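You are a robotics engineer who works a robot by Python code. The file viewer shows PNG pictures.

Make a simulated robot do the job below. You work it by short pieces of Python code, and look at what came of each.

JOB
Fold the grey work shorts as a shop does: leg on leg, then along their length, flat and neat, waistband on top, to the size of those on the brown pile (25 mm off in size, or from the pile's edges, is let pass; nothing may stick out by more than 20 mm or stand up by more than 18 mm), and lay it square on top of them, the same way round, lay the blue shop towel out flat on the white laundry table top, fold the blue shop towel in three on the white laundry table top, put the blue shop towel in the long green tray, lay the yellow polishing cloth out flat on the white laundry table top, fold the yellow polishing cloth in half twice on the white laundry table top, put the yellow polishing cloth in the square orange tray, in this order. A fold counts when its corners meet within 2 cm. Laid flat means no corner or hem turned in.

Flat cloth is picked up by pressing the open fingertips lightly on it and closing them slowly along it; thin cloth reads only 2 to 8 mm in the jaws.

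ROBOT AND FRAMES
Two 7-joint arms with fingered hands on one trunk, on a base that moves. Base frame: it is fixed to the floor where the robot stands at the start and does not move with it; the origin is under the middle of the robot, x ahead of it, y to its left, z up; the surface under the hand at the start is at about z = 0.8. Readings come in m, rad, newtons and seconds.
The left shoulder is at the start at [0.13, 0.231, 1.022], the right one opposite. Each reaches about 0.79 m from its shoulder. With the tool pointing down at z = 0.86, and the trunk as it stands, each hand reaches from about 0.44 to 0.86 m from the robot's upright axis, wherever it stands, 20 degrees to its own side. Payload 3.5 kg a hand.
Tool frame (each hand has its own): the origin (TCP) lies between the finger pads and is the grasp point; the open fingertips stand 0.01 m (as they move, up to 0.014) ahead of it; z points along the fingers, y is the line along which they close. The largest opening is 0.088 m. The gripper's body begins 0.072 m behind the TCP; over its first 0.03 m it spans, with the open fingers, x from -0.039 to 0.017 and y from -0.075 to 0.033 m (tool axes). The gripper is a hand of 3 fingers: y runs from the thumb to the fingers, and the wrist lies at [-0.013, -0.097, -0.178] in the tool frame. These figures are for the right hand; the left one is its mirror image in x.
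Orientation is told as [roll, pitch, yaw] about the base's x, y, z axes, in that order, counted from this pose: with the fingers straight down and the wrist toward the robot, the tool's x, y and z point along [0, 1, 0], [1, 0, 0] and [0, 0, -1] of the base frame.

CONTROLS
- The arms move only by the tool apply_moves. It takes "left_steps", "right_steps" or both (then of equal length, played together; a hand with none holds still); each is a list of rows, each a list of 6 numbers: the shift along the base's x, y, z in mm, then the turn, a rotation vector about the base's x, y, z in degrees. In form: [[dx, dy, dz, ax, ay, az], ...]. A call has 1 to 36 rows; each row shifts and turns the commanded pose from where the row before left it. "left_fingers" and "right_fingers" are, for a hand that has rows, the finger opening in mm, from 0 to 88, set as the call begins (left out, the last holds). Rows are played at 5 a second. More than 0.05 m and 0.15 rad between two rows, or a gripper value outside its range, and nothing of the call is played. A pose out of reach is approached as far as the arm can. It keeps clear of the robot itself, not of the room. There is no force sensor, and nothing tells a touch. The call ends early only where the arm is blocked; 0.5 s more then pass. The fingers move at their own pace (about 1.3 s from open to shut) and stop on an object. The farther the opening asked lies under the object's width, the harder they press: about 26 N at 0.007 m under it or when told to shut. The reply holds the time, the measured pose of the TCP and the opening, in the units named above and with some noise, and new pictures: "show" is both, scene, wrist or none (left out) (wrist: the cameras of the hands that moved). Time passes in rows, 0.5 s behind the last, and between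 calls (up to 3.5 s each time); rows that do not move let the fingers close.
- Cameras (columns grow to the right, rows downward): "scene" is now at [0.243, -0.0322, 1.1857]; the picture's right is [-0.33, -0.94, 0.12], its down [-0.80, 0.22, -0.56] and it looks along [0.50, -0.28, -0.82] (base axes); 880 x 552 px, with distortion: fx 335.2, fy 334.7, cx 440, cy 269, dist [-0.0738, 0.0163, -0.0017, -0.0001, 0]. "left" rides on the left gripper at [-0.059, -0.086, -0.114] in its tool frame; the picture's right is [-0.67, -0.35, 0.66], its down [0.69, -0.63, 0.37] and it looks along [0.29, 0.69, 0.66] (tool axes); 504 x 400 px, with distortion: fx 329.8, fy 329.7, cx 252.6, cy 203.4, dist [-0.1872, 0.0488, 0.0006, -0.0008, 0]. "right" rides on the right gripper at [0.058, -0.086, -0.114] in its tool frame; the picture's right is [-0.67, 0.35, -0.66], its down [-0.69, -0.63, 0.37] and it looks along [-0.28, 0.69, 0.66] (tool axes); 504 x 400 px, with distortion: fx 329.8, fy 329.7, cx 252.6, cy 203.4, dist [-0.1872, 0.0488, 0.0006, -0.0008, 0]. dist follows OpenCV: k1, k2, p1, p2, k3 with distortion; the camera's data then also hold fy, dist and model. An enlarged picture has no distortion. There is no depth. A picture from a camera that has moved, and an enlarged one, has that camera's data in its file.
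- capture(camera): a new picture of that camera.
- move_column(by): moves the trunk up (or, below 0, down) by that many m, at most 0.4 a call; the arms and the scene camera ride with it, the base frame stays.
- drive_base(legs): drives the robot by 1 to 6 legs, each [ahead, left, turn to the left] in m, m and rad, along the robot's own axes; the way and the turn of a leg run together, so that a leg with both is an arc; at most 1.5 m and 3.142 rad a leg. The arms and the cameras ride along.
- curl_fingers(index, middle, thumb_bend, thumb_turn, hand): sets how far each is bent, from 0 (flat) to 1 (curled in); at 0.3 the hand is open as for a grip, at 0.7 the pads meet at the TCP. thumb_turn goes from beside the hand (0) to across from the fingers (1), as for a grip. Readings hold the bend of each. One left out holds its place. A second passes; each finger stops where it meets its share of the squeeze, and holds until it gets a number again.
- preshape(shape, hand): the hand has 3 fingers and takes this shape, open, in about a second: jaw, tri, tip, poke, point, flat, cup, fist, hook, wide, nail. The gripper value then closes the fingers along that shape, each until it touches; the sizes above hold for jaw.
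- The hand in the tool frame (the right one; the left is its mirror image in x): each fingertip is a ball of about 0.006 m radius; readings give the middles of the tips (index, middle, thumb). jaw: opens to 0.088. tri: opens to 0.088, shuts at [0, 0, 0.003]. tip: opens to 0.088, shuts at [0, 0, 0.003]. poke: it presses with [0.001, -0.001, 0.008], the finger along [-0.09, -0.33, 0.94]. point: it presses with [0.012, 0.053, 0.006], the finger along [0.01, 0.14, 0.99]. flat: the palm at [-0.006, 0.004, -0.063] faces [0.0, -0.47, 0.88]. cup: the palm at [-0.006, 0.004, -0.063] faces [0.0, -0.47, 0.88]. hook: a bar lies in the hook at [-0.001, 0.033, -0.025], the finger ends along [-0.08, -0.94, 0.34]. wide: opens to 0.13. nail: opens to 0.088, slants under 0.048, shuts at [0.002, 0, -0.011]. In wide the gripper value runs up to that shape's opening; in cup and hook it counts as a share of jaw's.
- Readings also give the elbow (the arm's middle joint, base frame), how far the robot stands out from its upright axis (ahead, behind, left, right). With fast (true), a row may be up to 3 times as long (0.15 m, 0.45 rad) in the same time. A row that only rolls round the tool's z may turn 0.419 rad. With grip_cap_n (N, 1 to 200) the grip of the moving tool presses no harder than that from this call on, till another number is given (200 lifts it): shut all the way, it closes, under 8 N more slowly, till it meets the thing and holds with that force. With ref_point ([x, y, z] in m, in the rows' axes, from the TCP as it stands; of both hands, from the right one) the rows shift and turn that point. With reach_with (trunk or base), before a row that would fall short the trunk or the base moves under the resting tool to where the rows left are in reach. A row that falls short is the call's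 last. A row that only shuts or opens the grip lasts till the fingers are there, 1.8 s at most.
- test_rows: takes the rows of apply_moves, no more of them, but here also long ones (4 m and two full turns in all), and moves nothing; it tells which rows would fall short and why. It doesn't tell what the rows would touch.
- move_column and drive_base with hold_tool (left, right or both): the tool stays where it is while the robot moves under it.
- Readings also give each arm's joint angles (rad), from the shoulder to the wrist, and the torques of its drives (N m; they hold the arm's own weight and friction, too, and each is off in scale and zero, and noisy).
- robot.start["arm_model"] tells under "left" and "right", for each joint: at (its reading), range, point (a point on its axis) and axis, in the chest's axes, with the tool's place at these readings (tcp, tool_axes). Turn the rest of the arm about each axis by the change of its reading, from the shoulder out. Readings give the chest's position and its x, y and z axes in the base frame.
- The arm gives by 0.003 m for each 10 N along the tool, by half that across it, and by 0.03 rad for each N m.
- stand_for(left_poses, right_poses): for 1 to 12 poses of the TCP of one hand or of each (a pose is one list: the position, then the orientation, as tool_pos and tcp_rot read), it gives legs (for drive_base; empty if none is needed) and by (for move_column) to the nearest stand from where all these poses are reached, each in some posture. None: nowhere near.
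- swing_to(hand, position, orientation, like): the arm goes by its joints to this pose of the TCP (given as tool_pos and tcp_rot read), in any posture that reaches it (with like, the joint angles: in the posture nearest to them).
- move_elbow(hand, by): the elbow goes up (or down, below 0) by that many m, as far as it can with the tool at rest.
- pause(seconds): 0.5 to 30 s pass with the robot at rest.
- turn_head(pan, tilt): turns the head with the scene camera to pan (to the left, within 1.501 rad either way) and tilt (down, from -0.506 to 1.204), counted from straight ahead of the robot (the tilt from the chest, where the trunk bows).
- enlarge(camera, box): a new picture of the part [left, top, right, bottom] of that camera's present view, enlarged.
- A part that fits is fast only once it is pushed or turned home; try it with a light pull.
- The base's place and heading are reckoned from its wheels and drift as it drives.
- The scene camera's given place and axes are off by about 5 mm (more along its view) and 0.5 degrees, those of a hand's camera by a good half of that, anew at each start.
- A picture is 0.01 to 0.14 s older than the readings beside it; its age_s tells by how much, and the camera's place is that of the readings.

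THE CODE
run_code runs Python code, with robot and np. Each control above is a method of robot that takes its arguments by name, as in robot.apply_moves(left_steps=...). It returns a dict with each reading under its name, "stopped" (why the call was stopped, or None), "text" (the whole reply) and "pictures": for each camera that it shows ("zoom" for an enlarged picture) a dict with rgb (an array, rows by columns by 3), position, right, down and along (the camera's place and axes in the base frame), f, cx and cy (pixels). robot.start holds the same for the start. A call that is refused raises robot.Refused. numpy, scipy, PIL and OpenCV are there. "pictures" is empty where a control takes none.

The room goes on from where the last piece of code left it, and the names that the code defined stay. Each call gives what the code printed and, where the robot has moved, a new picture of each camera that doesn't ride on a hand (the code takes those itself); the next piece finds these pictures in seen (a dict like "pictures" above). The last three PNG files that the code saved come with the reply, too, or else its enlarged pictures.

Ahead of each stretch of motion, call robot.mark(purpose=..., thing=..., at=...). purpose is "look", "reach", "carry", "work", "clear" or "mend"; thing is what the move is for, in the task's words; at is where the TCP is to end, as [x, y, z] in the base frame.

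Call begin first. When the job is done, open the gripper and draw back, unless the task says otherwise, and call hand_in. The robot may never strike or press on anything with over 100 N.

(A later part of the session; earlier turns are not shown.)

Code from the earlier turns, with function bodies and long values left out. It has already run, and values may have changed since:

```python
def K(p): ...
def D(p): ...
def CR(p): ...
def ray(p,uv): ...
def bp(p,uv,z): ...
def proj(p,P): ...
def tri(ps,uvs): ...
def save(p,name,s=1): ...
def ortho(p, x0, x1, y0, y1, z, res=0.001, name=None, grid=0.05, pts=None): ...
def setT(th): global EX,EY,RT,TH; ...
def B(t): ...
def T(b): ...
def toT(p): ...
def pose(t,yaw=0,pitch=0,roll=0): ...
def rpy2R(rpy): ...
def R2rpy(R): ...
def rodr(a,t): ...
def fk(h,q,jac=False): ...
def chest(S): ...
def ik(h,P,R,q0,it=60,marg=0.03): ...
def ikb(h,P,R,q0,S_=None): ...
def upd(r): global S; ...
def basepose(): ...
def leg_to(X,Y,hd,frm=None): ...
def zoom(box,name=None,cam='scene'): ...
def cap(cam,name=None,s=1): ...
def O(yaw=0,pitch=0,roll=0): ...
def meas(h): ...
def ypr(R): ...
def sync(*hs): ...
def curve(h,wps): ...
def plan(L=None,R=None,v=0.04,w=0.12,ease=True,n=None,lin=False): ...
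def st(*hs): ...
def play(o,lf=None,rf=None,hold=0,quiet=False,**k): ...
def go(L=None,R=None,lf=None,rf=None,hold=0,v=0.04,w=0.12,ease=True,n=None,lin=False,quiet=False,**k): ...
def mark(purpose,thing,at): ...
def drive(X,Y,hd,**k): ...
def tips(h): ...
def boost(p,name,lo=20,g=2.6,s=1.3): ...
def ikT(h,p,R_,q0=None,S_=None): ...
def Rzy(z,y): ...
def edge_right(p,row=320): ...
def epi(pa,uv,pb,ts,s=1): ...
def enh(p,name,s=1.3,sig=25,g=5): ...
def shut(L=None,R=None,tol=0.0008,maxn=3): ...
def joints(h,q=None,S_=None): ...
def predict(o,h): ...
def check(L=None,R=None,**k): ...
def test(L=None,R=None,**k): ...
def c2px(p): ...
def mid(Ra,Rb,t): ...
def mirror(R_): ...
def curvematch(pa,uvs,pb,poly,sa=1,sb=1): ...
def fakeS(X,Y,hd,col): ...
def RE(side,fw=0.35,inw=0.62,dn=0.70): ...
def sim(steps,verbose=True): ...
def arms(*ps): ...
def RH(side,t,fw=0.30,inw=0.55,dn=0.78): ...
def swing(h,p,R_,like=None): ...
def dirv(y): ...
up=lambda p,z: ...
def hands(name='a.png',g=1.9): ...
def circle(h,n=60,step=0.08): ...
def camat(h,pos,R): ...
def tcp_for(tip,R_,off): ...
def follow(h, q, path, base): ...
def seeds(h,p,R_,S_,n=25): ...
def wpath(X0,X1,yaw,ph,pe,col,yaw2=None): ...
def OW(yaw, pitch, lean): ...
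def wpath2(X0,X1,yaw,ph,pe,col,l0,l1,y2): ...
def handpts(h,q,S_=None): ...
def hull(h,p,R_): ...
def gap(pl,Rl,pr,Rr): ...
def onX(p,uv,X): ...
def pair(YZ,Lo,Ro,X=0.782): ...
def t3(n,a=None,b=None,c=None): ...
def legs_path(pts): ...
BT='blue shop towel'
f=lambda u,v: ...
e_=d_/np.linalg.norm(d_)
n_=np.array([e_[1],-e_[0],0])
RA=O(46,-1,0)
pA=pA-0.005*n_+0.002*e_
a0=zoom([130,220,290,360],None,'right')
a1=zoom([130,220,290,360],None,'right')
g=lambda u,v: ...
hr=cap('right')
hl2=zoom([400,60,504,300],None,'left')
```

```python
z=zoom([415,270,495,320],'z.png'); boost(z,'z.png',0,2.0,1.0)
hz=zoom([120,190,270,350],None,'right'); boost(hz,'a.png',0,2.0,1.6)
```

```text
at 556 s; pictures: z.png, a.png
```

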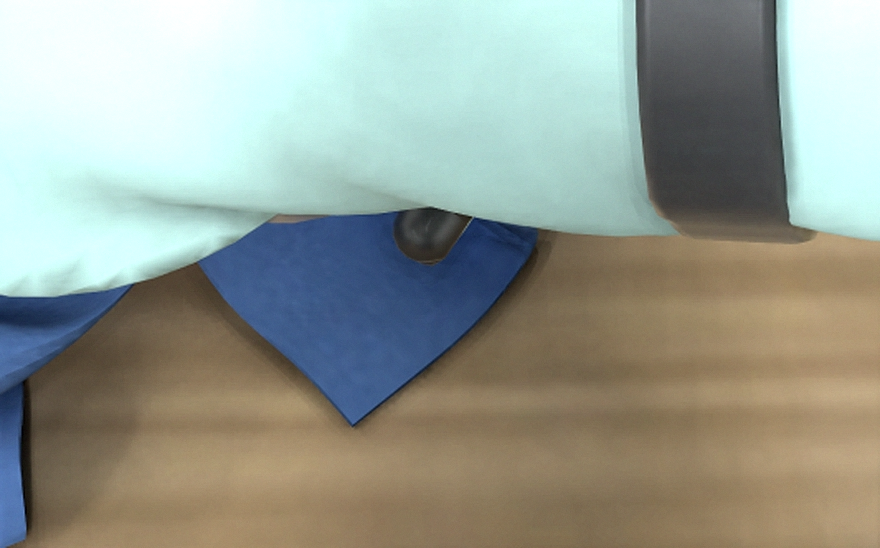

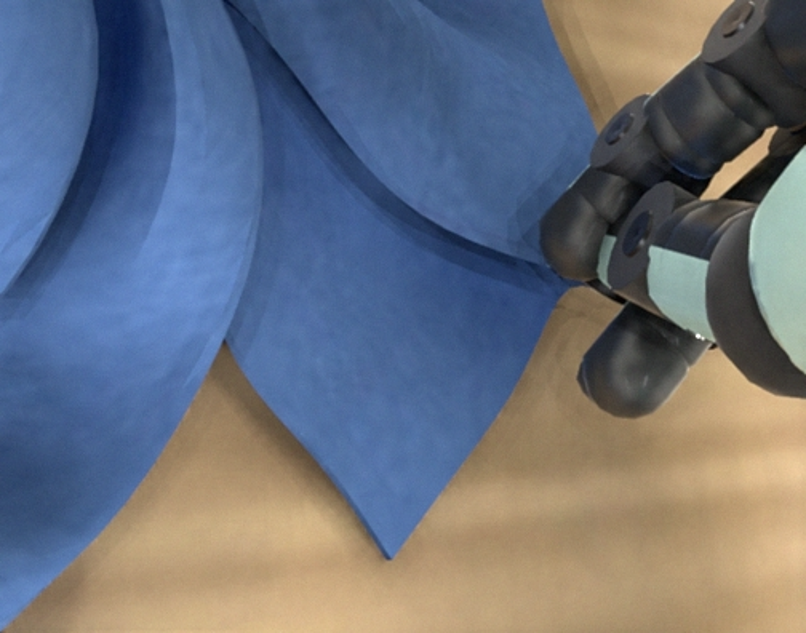

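```python
print(tips('right'))
curvematch(hz,[(390/1.6,558/1.6),(470/1.6,452/1.6),(525/1.6,368/1.6),(558/1.6,298/1.6)],z,[(353,426),(440,358),(490,308),(530,258),(537,232)])
curvematch(hz,[(330/1.6,478/1.6),(270/1.6,408/1.6),(228/1.6,343/1.6)],z,[(353,426),(310,378),(265,335),(225,298),(198,262)]);
```

```text
[[-0.0973  0.9288  0.8358]
 [-0.095   0.9106  0.838 ]
 [-0.0906  0.9262  0.8389]]
(243.75, 348.75) [-0.1094  0.8942  0.8025] err 2.4 [357. 423.]
(293.75, 282.5) [-0.0952  0.9055  0.8027] err 1.5 [429. 367.]
(328.125, 230.0) [-0.0836  0.9162  0.8035] err 0.8 [486. 312.]
(348.75, 186.25) [-0.075   0.9266  0.8039] err 0.5 [527. 262.]
(206.25, 298.75) [-0.1193  0.9045  0.8063] err 0.1 [298. 367.]
(168.75, 255.0) [-0.1251  0.914   0.8038] err 0.0 [263. 333.]
(142.5, 214.375) [-0.1339  0.9207  0.8116] err 0.1 [213. 281.]
at 556 s; pictures: none, as the robot has not moved
```

```python
mark('mend',BT,[-0.095,0.92,0.807])
go(R=[(np.array([-0.085,0.935,0.84]),O(47,-2,0))],v=0.02,quiet=True)
h0=zoom([90,150,300,370],None,'right')
go(R=[(np.array([-0.092,0.925,0.845]),O(46,-3,0))],rf=58,v=0.01,hold=3)
hz=zoom([90,150,300,370],None,'right'); boost({'rgb':np.hstack([h0['rgb'],hz['rgb']])},'a.png',0,1.8,1.4)
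z=zoom([415,270,495,320],'z.png'); boost(z,'z.png',0,2.0,1.0)
```

```text
right at [-0.0934  0.9265  0.8467] ypr [46.1 -3.3 -0.2] err [-1.4  1.5  1.7] w 0.0568 q [ 1.38  0.35 -1.39  1.42  1.43 -2.14  2.81]
at 557 s; pictures: scene, a.png, z.png
```

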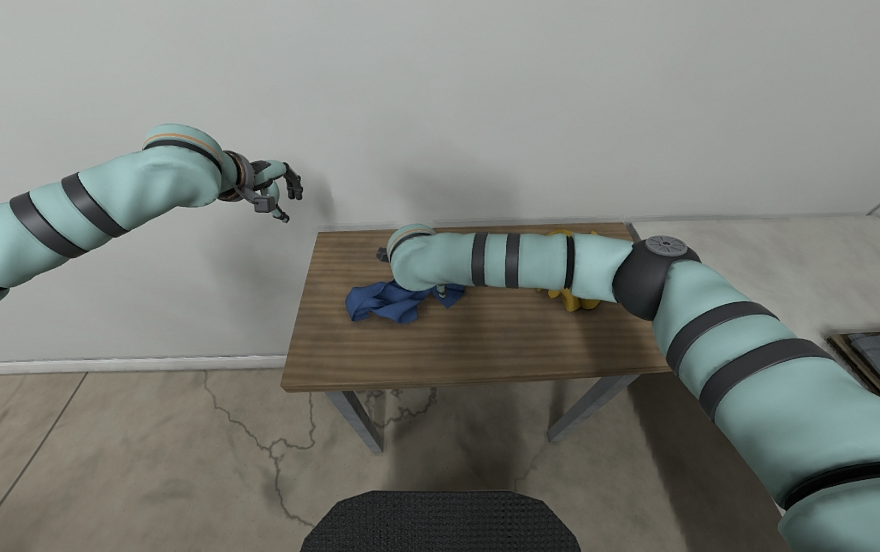

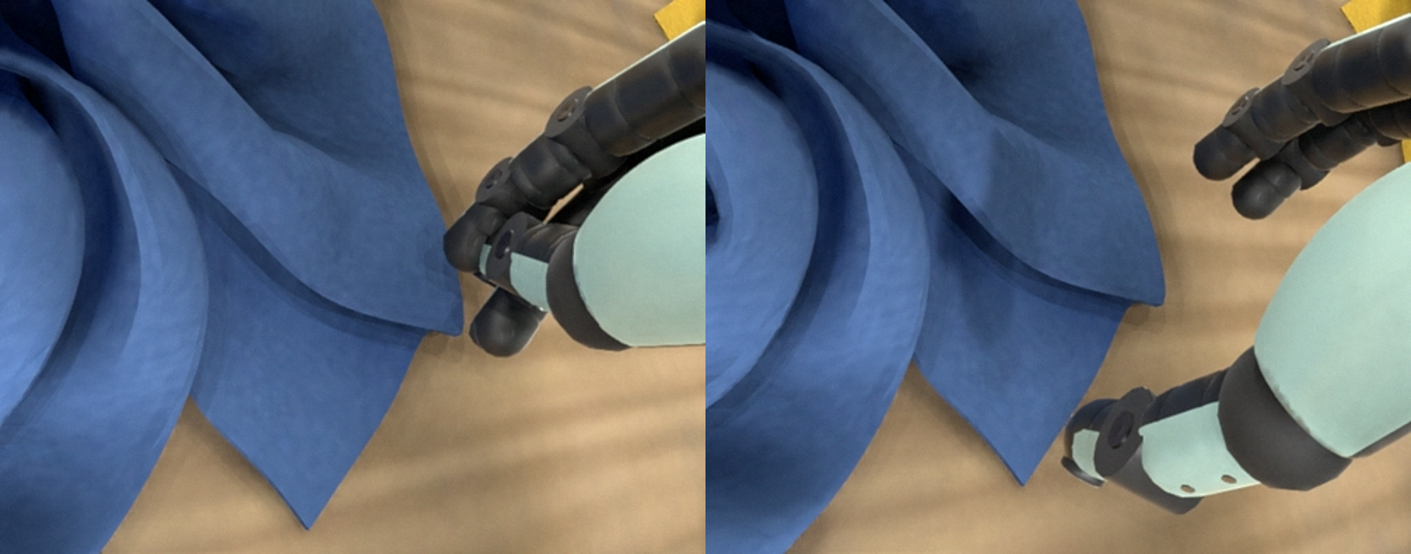

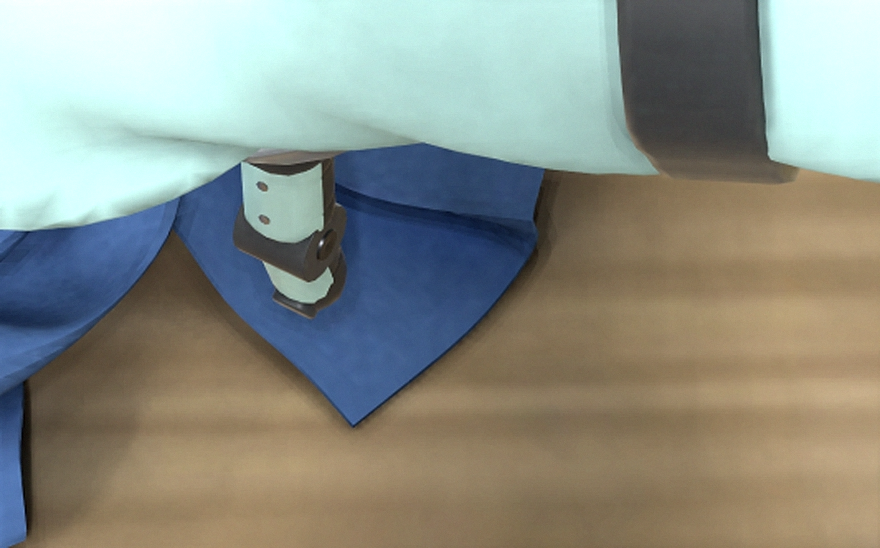

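```python
g=lambda u,v:((u-705.6)/1.4,v/1.4)
curvematch(hz,[g(1163,303),g(1100,296),g(1050,278),g(1010,252)],z,[(535,222),(480,218),(430,212),(380,200),(337,185)])
curvematch(hz,[g(1023,486),g(985,440),g(950,405),g(915,362)],z,[(353,426),(310,378),(265,335),(225,298),(198,262),(175,228)]);
print(tips('right'))
```

```text
(326.7142857142857, 216.42857142857144) [-0.0757  0.924   0.8206] err 0.2 [529. 222.]
(281.7142857142857, 211.42857142857144) [-0.0937  0.9272  0.8208] err 0.1 [430. 212.]
(246.0, 198.57142857142858) [-0.1061  0.9319  0.8213] err 0.0 [360. 193.]
(217.42857142857142, 180.0) [-0.1085  0.9406  0.8117] err 0.1 [343. 187.]
(226.71428571428572, 347.14285714285717) [-0.134   0.8954  0.8456] err 0.0 [218. 289.]
(199.57142857142856, 314.2857142857143) [-0.1358  0.9031  0.8398] err 0.1 [206. 272.]
(174.57142857142856, 289.2857142857143) [-0.1348  0.9101  0.8281] err 0.1 [210. 278.]
(149.57142857142856, 258.5714285714286) [-0.1368  0.919   0.8212] err 0.1 [197. 260.]
[[-0.0724  0.9551  0.8458]
 [-0.0622  0.9456  0.8447]
 [-0.1188  0.9007  0.8429]]
at 557 s; pictures: none, as the robot has not moved
```

```python
p0=np.array([-0.108,0.9085,0.8085]); p1=np.array([-0.103,0.842,0.8085]); Rd=O(50,-3,0)
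R=[(np.array([-0.106,0.906,0.84]),Rd),(p0,Rd),(p1,O(58,-3,0)),(np.array([-0.095,0.855,0.85]),O(52,-3,0))]
print(check(None,R,v=0.02))
mark('work',BT,p1)
go(R=[(np.array([-0.105,0.906,0.845]),Rd)],rf=6,v=0.008,hold=2,quiet=True)
go(R=[(up(p0,0.82),Rd),(p0,Rd)],v=[0.02,0.008])
h0=zoom([90,150,300,370],None,'right')
go(R=[(p1,O(58,-3,0))],v=0.014)
hz=zoom([90,150,300,370],None,'right'); boost({'rgb':np.hstack([h0['rgb'],hz['rgb']])},'a.png',0,1.8,1.4)
```

```text
right model ok True min elbow [0.129 0.696 1.006] min wrist z 0.939 q_end [ 1.09  0.35 -1.16  1.75  1.43 -2.61  2.97]
10 rows: every row is in reach
True
right at [-0.1087  0.9082  0.8108] ypr [49.9 -3.1 -0.2] err [-0.7 -0.3  2.3] w 0.0046 q [ 1.32  0.3  -1.44  1.41  1.32 -2.08  2.78]
right at [-0.1045  0.842   0.8097] ypr [57.8 -3.2  0.3] err [-1.5 -0.   1.2] w 0.0079 q [ 1.29  0.4  -1.51  1.75  1.34 -2.19  2.93]
at 562 s; pictures: scene, a.png
```

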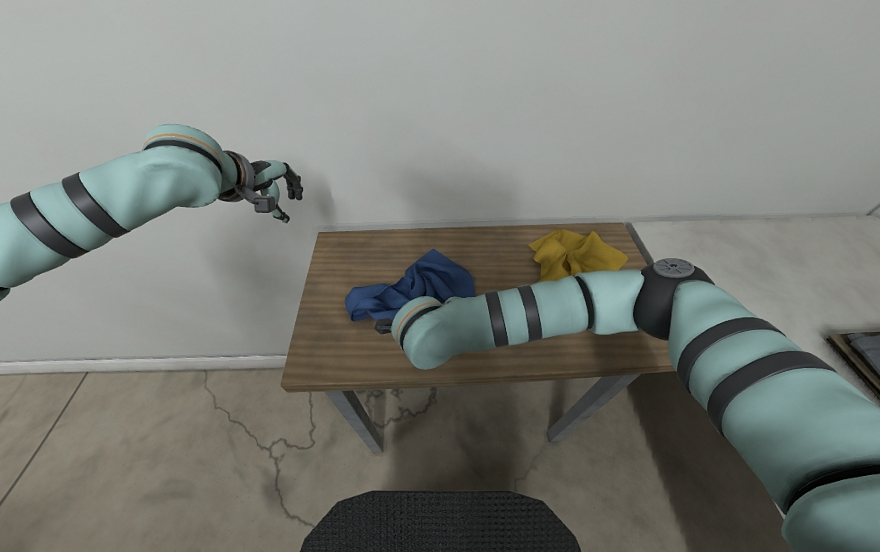

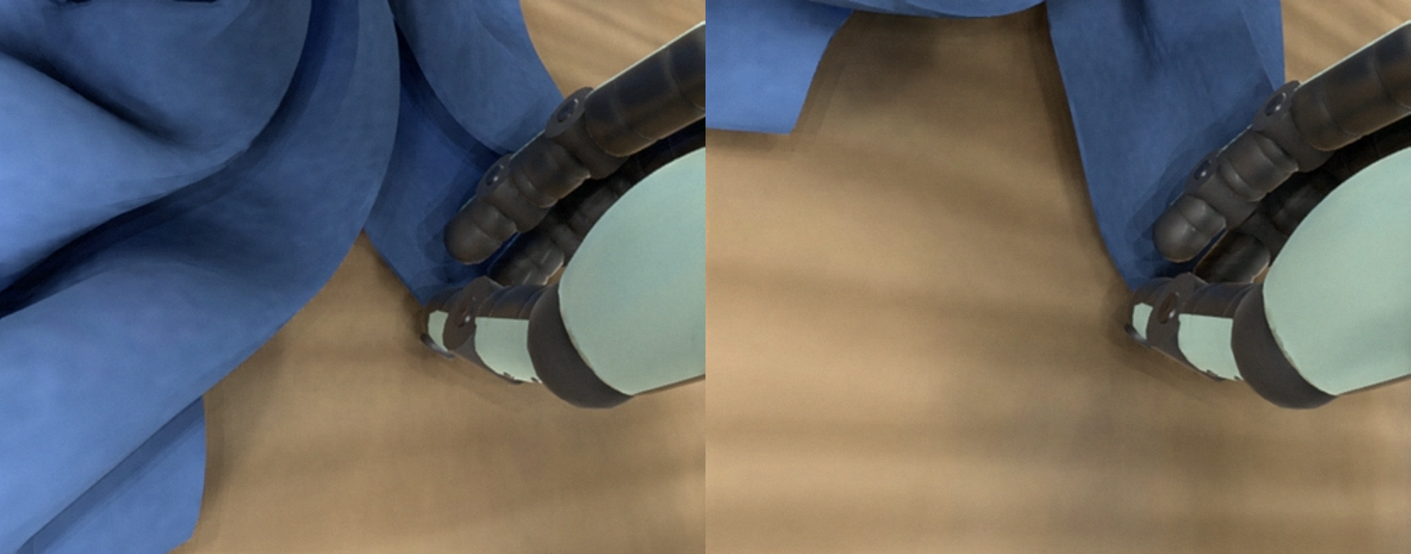

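```python
mark('reach',BT,[-0.095,0.86,0.808])
go(R=[(np.array([-0.103,0.843,0.83]),O(58,-3,0))],v=0.02,quiet=True)
go(R=[(np.array([-0.092,0.862,0.848]),O(58,-3,0))],rf=56,v=0.012,hold=1)
hr=cap('right'); boost(hr,'a.png',0,1.7,1.8)
ortho(hr,-0.2,0.0,0.78,1.0,0.804,0.0003,'o.png',grid=0.02)
z=zoom([335,235,500,345],'z.png'); boost(z,'z.png',0,1.6,1.0)
```

```text
right at [-0.0937  0.8618  0.8484] ypr [57.9 -3.2 -0.1] err [-1.7 -0.2  0.4] w 0.0549 q [ 1.35  0.47 -1.45  1.78  1.42 -2.21  2.88]
at 564 s; pictures: scene, a.png, o.png, z.png
```

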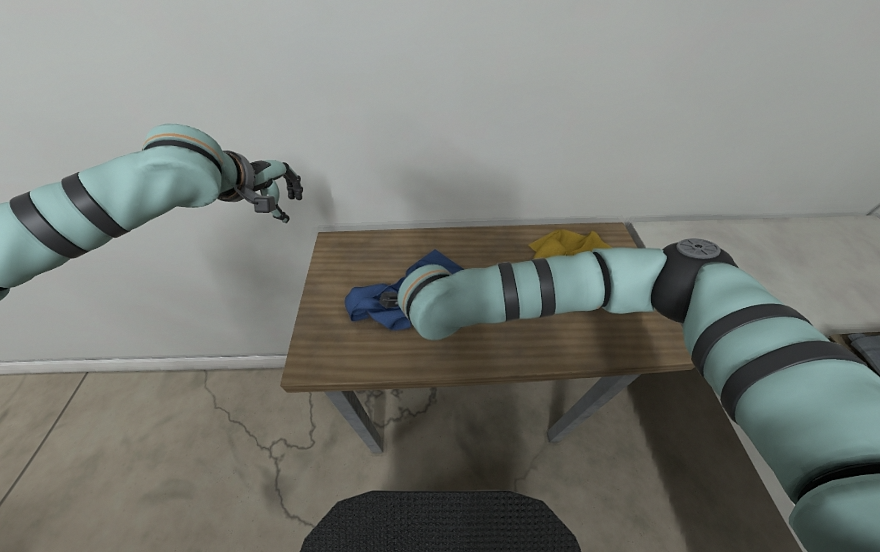

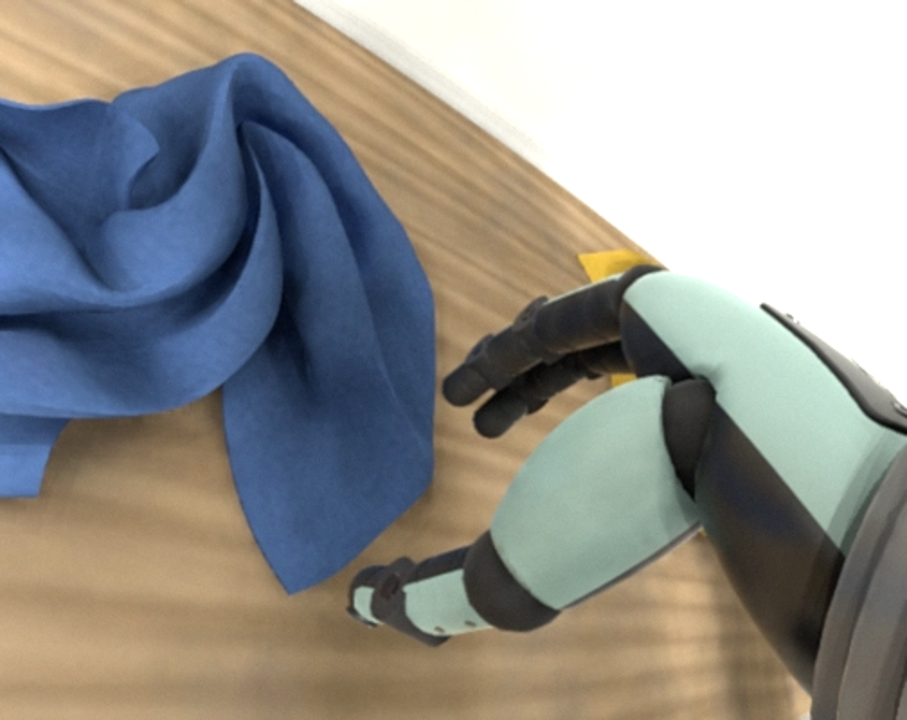

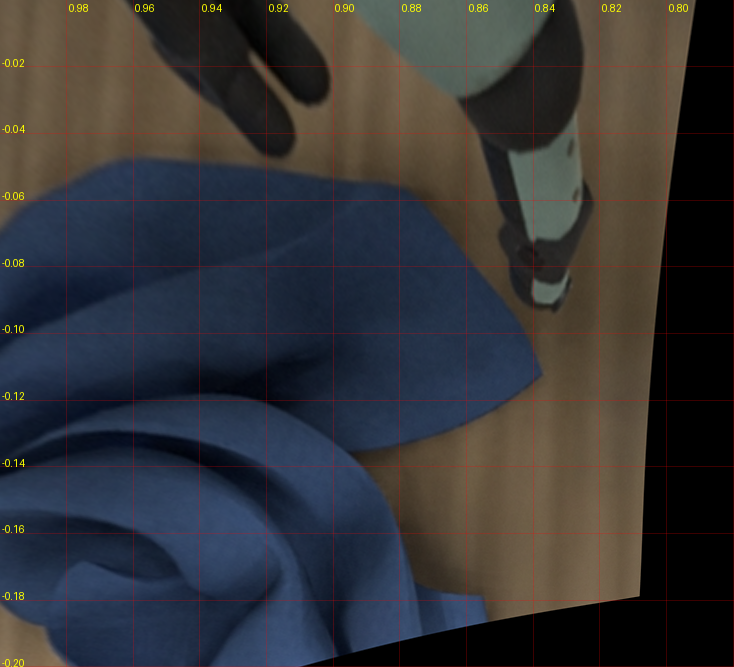

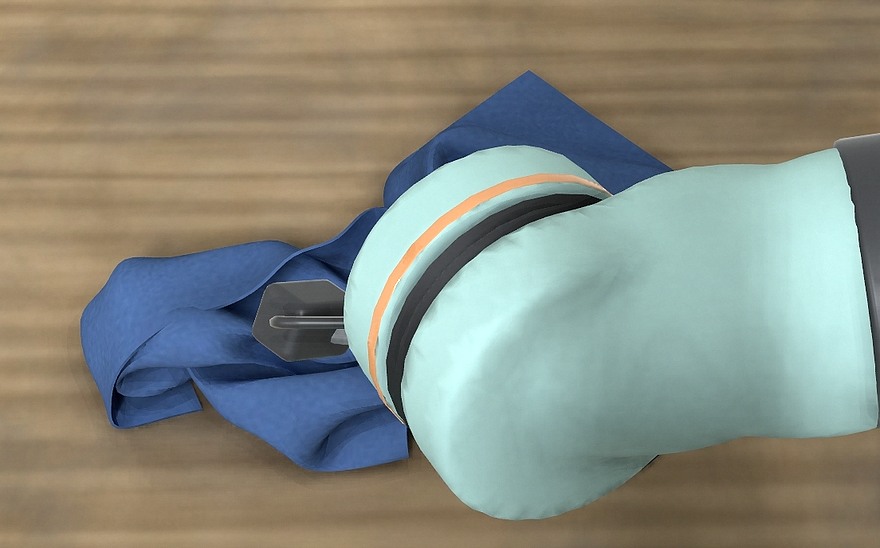

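```python
pA=np.array([-0.1065,0.868,0.806]); RA=O(56,-3,0)
go(R=[(up(pA,0.822),RA),(pA,RA)],rf=48,v=[0.014,0.008]); print(tips('right'))
a0=zoom([104,170,334,380],None,'right')
shut(R=1)
a1=zoom([104,170,334,380],None,'right')
boost({'rgb':np.hstack([a0['rgb'],a1['rgb']])},'a.png',0,1.9,1.4)
```

```text
right at [-0.1079  0.8674  0.8114] ypr [56.  -2.8 -0.1] err [-1.4 -0.6  5.4] w 0.0477 q [ 1.3   0.37 -1.47  1.63  1.32 -2.13  2.84]
[[-0.0945  0.895   0.8089]
 [-0.0836  0.8874  0.8102]
 [-0.1239  0.8425  0.8084]]
right at [-0.109   0.8665  0.8104] ypr [55.9 -2.9 -0.3] err [-2.5 -1.5  4.4] w 0.0001 q [ 1.3   0.37 -1.48  1.63  1.32 -2.13  2.85]
[[[0.0046, -0.0054, 0.0013], [-0.0087, -0.007, 0.0003], [-0.001, -0.0141, 0.0015]]]
at 568 s; pictures: scene, a.png
```

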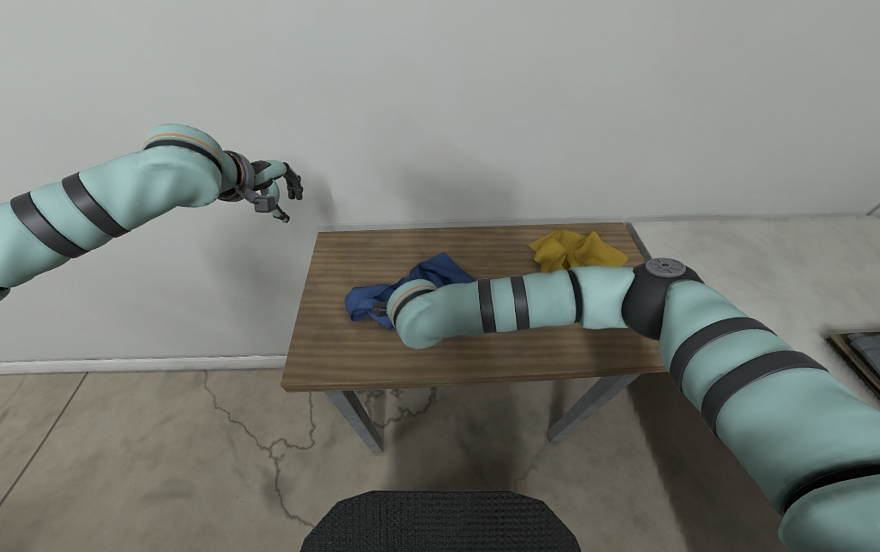

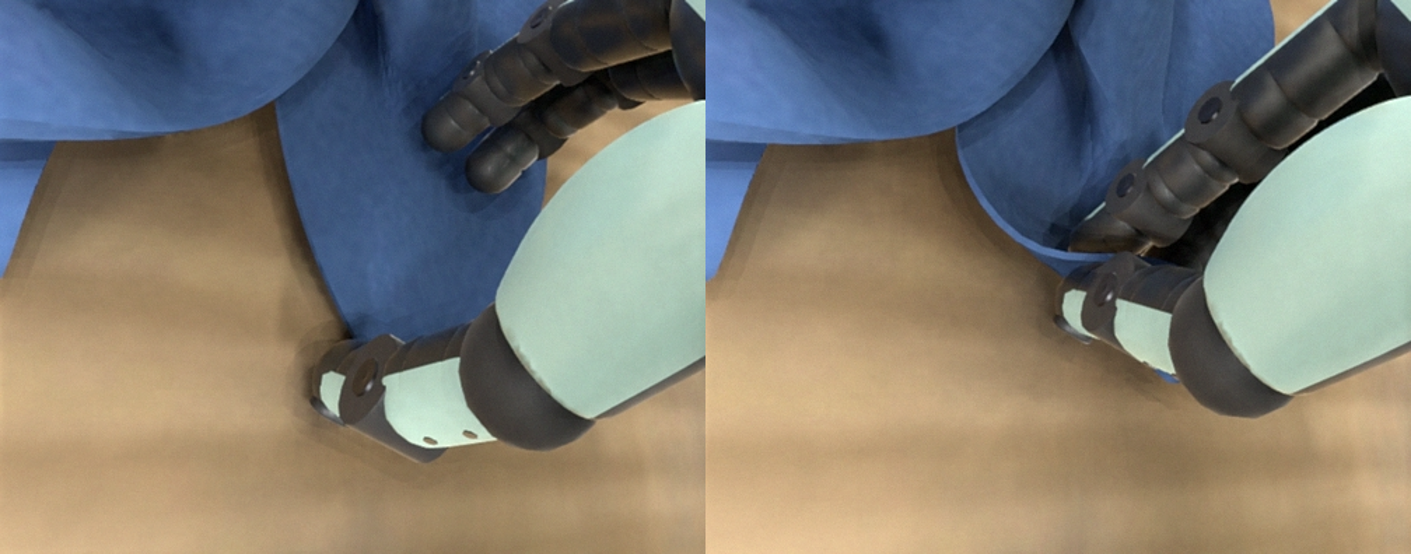

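```python
R=[(np.array([-0.098,0.862,0.835]),O(60,-3,0)),(np.array([-0.03,0.85,0.86]),O(100,-8,0))]
print(check(None,R,v=0.02), gap(np.array([-0.10,1.03,0.81]),O(80,0,0),*R[-1]))
mark('carry',BT,R[-1][0])
go(R=R,v=0.025)
a1=zoom([104,170,334,380],None,'right'); boost(a1,'a.png',0,1.9,1.4)
z=zoom([335,225,520,345],'z.png'); boost(z,'z.png',0,1.6,1.0)
```

```text
right model ok True min elbow [0.117 0.721 1.053] min wrist z 0.937 q_end [ 1.29  0.94 -1.53  2.14  0.76 -1.37  1.97]
9 rows: every row is in reach
True 0.01606044177719044
right at [-0.0292  0.8506  0.8612] ypr [99.8 -8.2 -0.3] err [0.8 0.6 1.2] w 0.0001 q [ 1.28  0.94 -1.53  2.15  0.76 -1.4   2.  ]
at 570 s; pictures: scene, a.png, z.png
```

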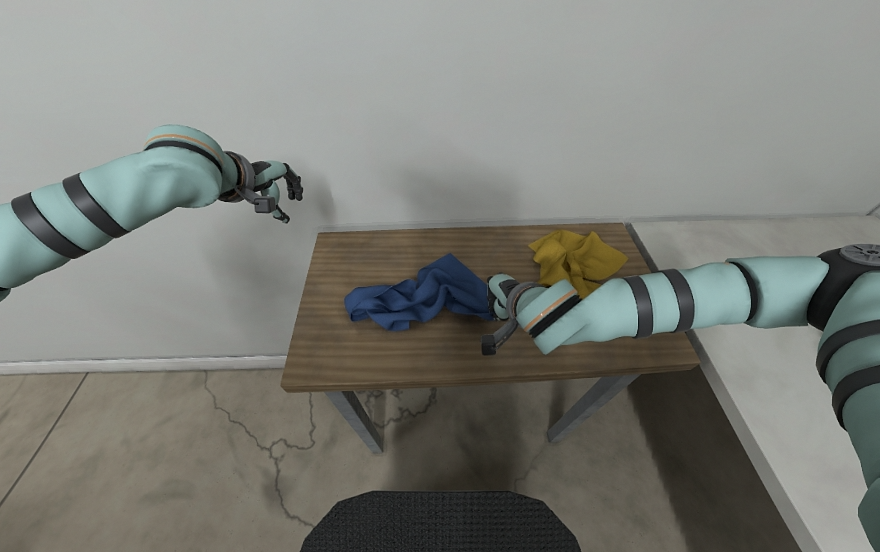

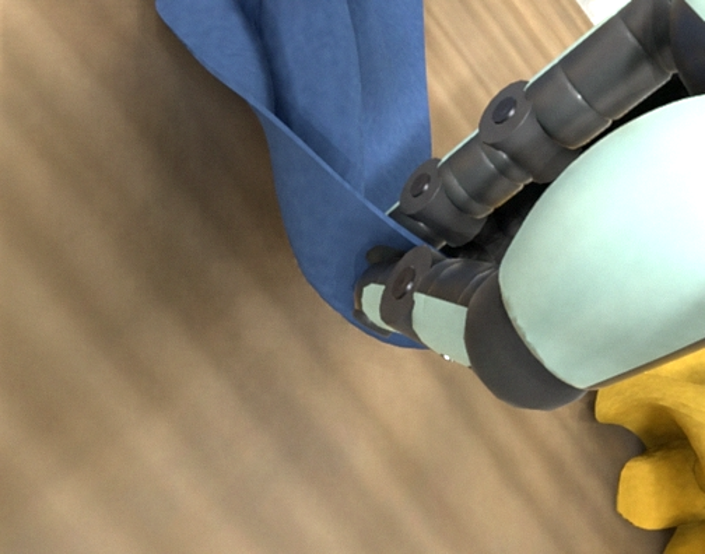

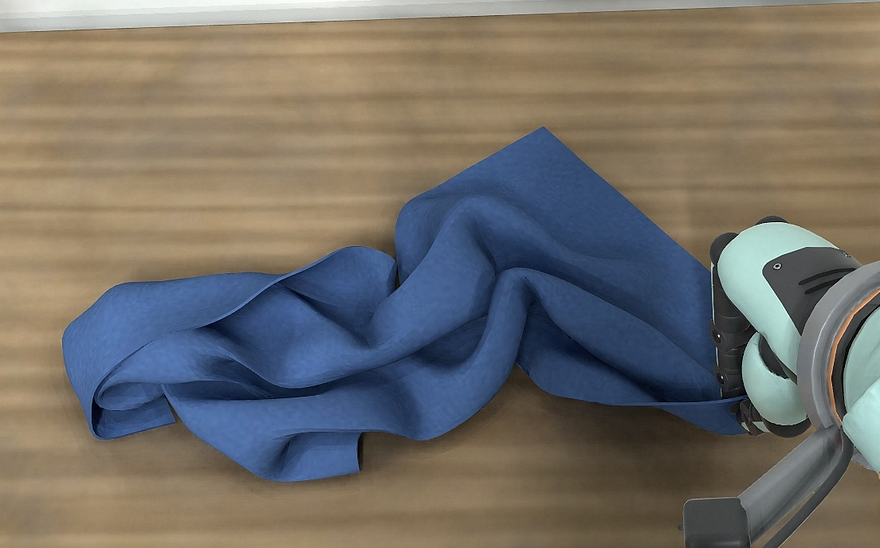

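```python
hr=cap('right'); boost(hr,'a.png',0,1.6,1.8)
for uv in [(544,127),(630,198),(712,267),(470,168),(405,205)]: print(uv,bp(z,uv,0.804).round(4))
print(tips('right'))
vB=z
```

```text
(544, 127) [-0.0906  1.0423  0.804 ]
(630, 198) [-0.0534  0.9937  0.804 ]
(712, 267) [-0.0207  0.95    0.804 ]
(470, 168) [-0.1289  1.0178  0.804 ]
(405, 205) [-0.1612  0.9965  0.804 ]
[[-0.0328  0.8447  0.8591]
 [-0.0187  0.8466  0.8591]
 [-0.0278  0.8386  0.8588]]
at 570 s; pictures: a.png
```

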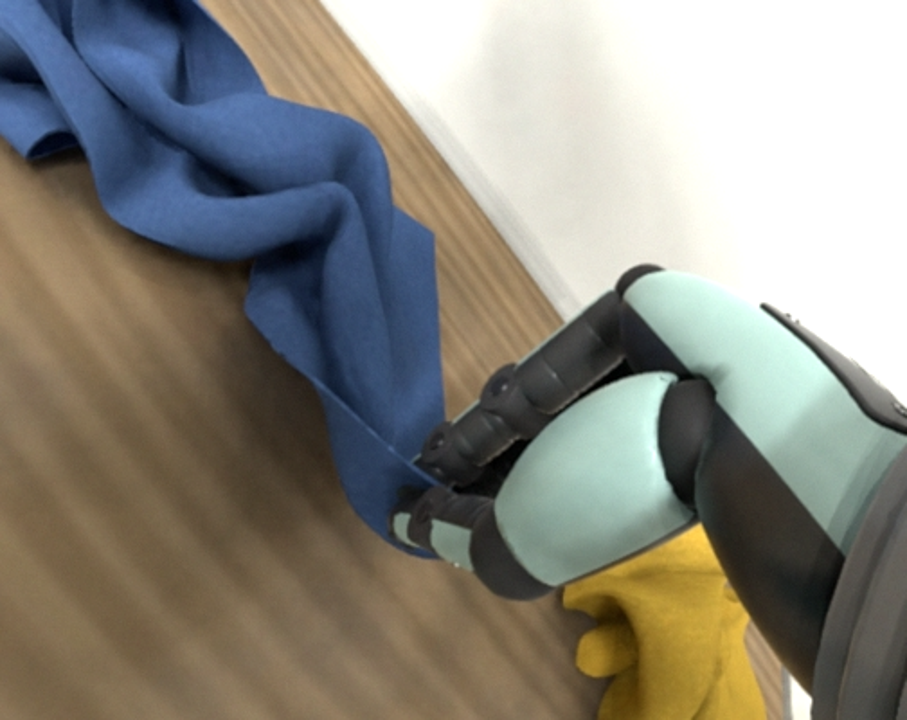

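```python
pB=np.array([-0.083,1.008,0.81]); RB=O(60,0,0)
R=[(np.array([0.0,0.855,0.86]),O(118,-10,0)),(np.array([0.015,0.86,0.86]),O(130,-12,0))]
L=[(np.array([-0.19,1.005,0.93]),O(66,-5,0)),(up(pB,0.865),RB)]
print(check(L,R,v=0.035), gap(pB,RB,*R[-1]), gap(*L[-1],*R[-1]))
print(check(L+[(pB,RB)],None,v=0.035))
```

```text
left model ok True min elbow [-0.373  0.761  1.07 ] min wrist z 0.999 q_end [ 1.32  0.34 -1.12  1.09  1.15 -1.13  0.94]
right model ok True min elbow [0.269 0.676 1.116] min wrist z 0.978 q_end [ 1.35  1.19 -1.69  2.02  0.49 -0.46  1.3 ]
11 rows: every row is in reach
True 0.02562658328515157 0.054424923398538765
left model ok True min elbow [-0.358  0.75   1.046] min wrist z 0.944 q_end [ 1.26  0.26 -1.16  0.95  1.06 -0.98  0.87]
12 rows: every row is in reach
True
at 570 s; pictures: scene
```

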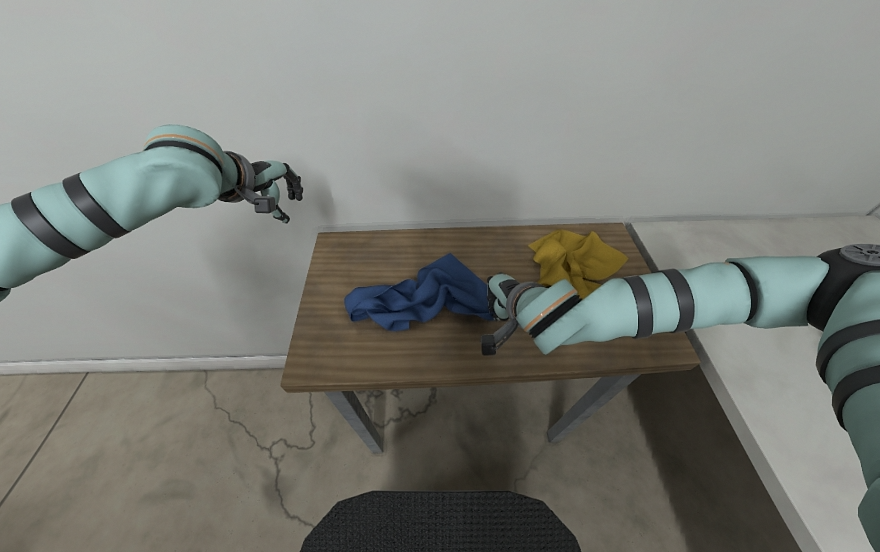

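```python
mark('reach',BT,pB)
go(L=L,R=R,lf=46,v=0.035)
hl=cap('left'); hr=cap('right'); boost({'rgb':np.hstack([hl['rgb'],hr['rgb']])},'a.png',0,1.6,1.6)
ortho(hl,-0.18,0.04,0.90,1.1,0.804,0.0003,'o.png',grid=0.02); print(tips('left'))
```

```text
left at [-0.0823  1.0093  0.8618] ypr [60.1 -0.2  0. ] err [ 0.7  1.3 -3.2] w 0.0441 q [ 1.31  0.35 -1.12  1.12  1.13 -1.14  0.96]
right at [0.0139 0.8595 0.8599] ypr [129.6 -11.7   0.1] err [-1.1 -0.5 -0.1] w 0.0001 q [ 1.36  1.2  -1.69  2.05  0.5  -0.49  1.32]
[[-0.063   1.0317  0.8583]
 [-0.0757  1.0389  0.8588]
 [-0.0965  0.9841  0.8589]]
at 574 s; pictures: scene, a.png, o.png
```

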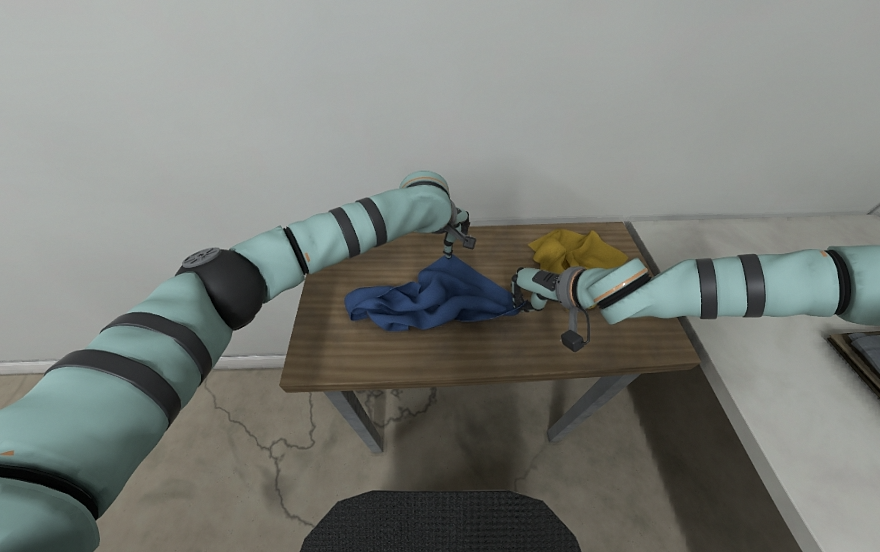

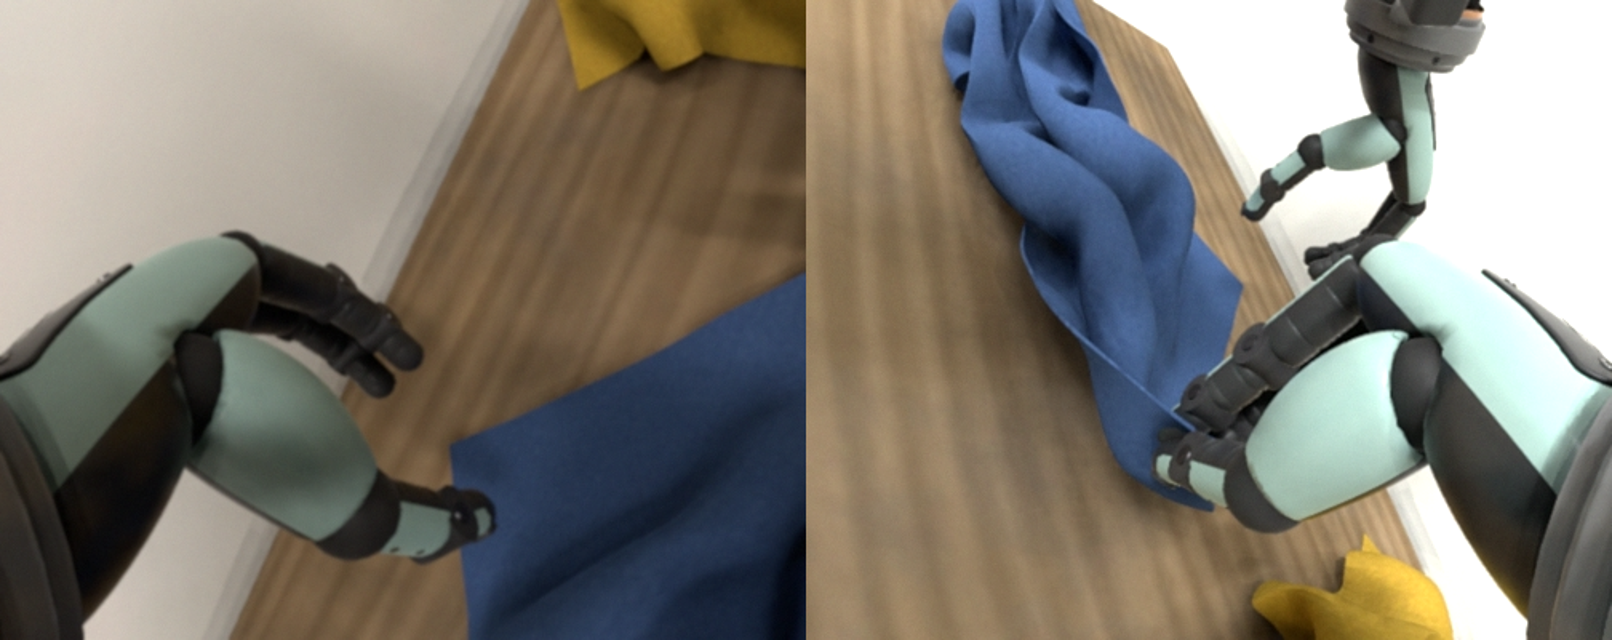

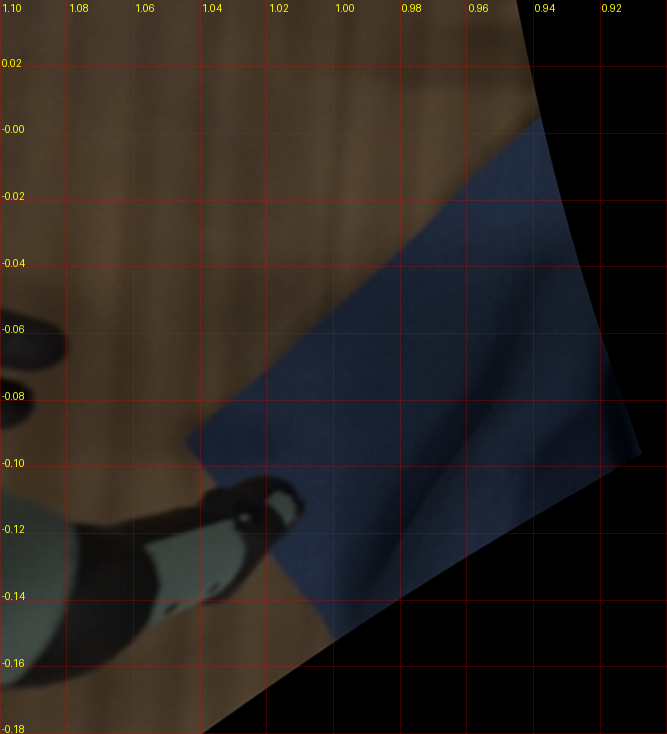

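```python
pB=np.array([-0.0875,1.008,0.808]); RB=O(55,1,0)
go(L=[(up(pB,0.824),RB),(pB,RB)],lf=48,v=[0.02,0.008]); print(tips('left'))
a0=zoom([170,170,400,380],None,'left')
shut(L=1)
a1=zoom([170,170,400,380],None,'left')
boost({'rgb':np.hstack([a0['rgb'],a1['rgb']])},'a.png',0,2.3,1.4)
```

```text
left at [-0.0875  1.0075  0.8096] ypr [55.3  0.6 -0.3] err [ 0.  -0.5  1.6] w 0.0471 q [ 1.25  0.3  -1.13  0.98  1.13 -0.97  0.73]
[[-0.0665  1.0282  0.8057]
 [-0.0785  1.0364  0.8061]
 [-0.1061  0.9815  0.8067]]
left at [-0.0883  1.0071  0.8096] ypr [55.2  0.9 -0.4] err [-0.8 -0.9  1.6] w 0.0007 q [ 1.25  0.3  -1.13  0.98  1.14 -0.98  0.73]
[[[-0.0049, 0.0049, 0.0041], [0.0089, 0.001, 0.0031], [0.0003, -0.0124, 0.0028]]]
at 578 s; pictures: scene, a.png
```

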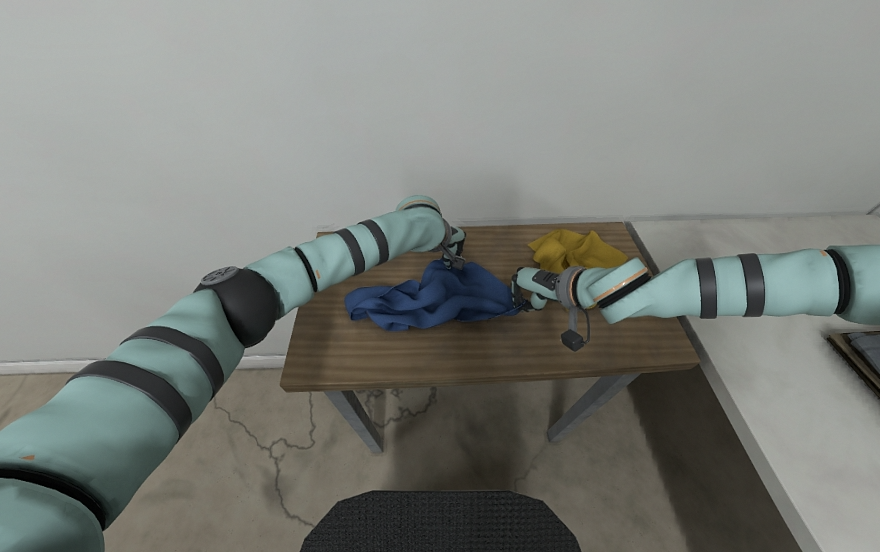

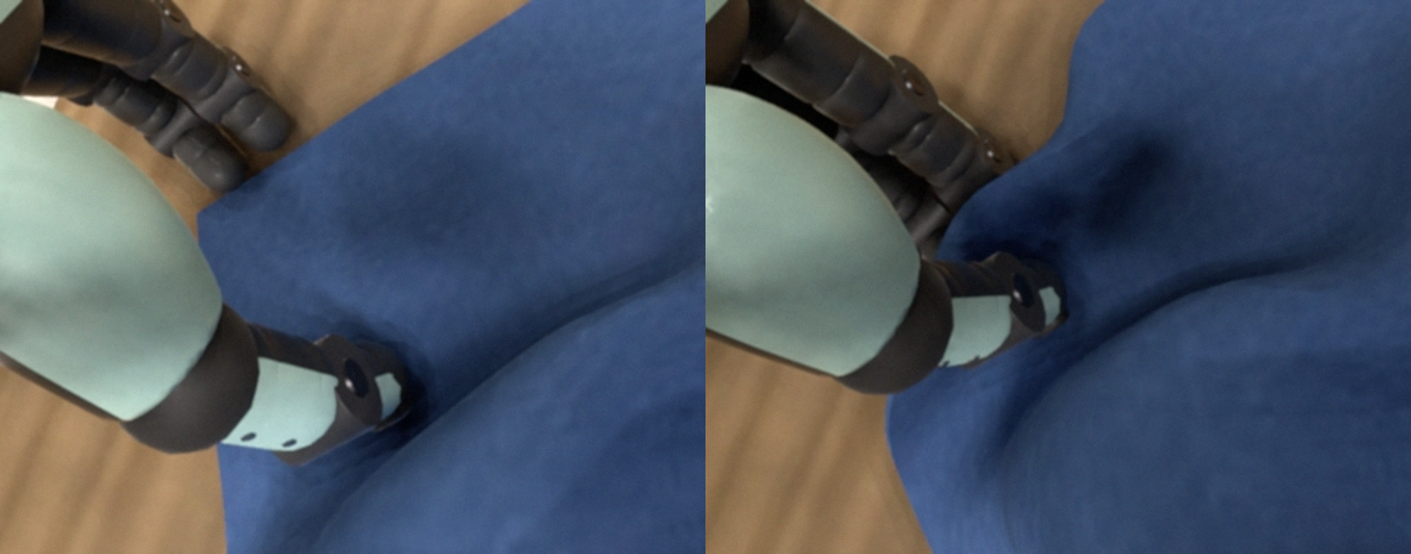

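```python
def pair(c,F,sep,z,yl,yr,pl,pr):
    d=dirv(F+90)*sep/2; c=np.array([c[0],c[1],z])
    return (c+d,O(F+yl,pl,0)),(c-d,O(F+yr,pr,0))
W=[pair((-0.05,0.935),42,0.19,0.88,13,85,-3,-10),pair((-0.11,0.92),60,0.195,1.02,13,75,-12,-15),pair((-0.13,0.91),66,0.20,1.28,13,70,-30,-30)]
L=[w[0] for w in W]; R=[w[1] for w in W]
print(check(L,R,v=0.035),[round(gap(*w[0],*w[1]),3) for w in W])
```

```text
left model ok True min elbow [-0.36   0.749  1.046] min wrist z 0.943 q_end [ 1.71  0.98 -0.78  1.9   1.46 -1.85  1.64]
right model ok True min elbow [0.316 0.635 1.163] min wrist z 0.978 q_end [ 2.45  1.41 -1.85  1.96  2.22 -0.49  0.26]
16 rows: every row is in reach
True [np.float64(0.08), np.float64(0.089), np.float64(0.106)]
at 578 s; pictures: scene
```

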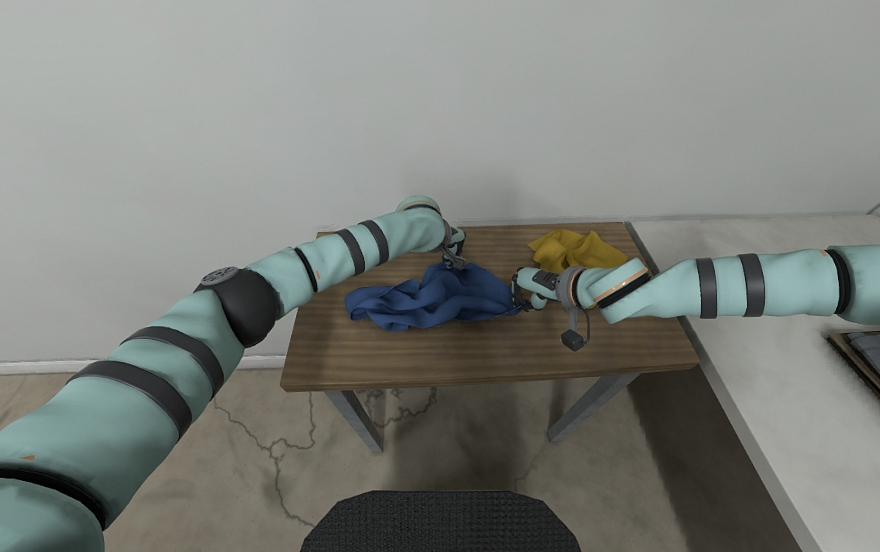

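```python
mark('carry',BT,[-0.13,0.91,1.28])
go(L=L[:2],R=R[:2],v=0.035)
p=cap('scene'); z=zoom([300,130,620,350],'z.png'); boost(z,'z.png',0,1.5,1.0); a,b=hands()
```

```text
left at [-0.1944  0.9674  1.0202] ypr [ 73.1 -12.   -0.3] err [ 0.  -1.3  0.2] w 0.0 q [ 1.32  0.84 -0.98  1.89  1.18 -1.56  1.54]
right at [-0.0251  0.8718  1.0209] ypr [134.5 -14.7  -0.2] err [0.4 0.6 0.9] w 0.0001 q [ 1.99  1.26 -1.94  2.14  1.05 -0.36  1.06]
at 581 s; pictures: scene, z.png, a.png
```

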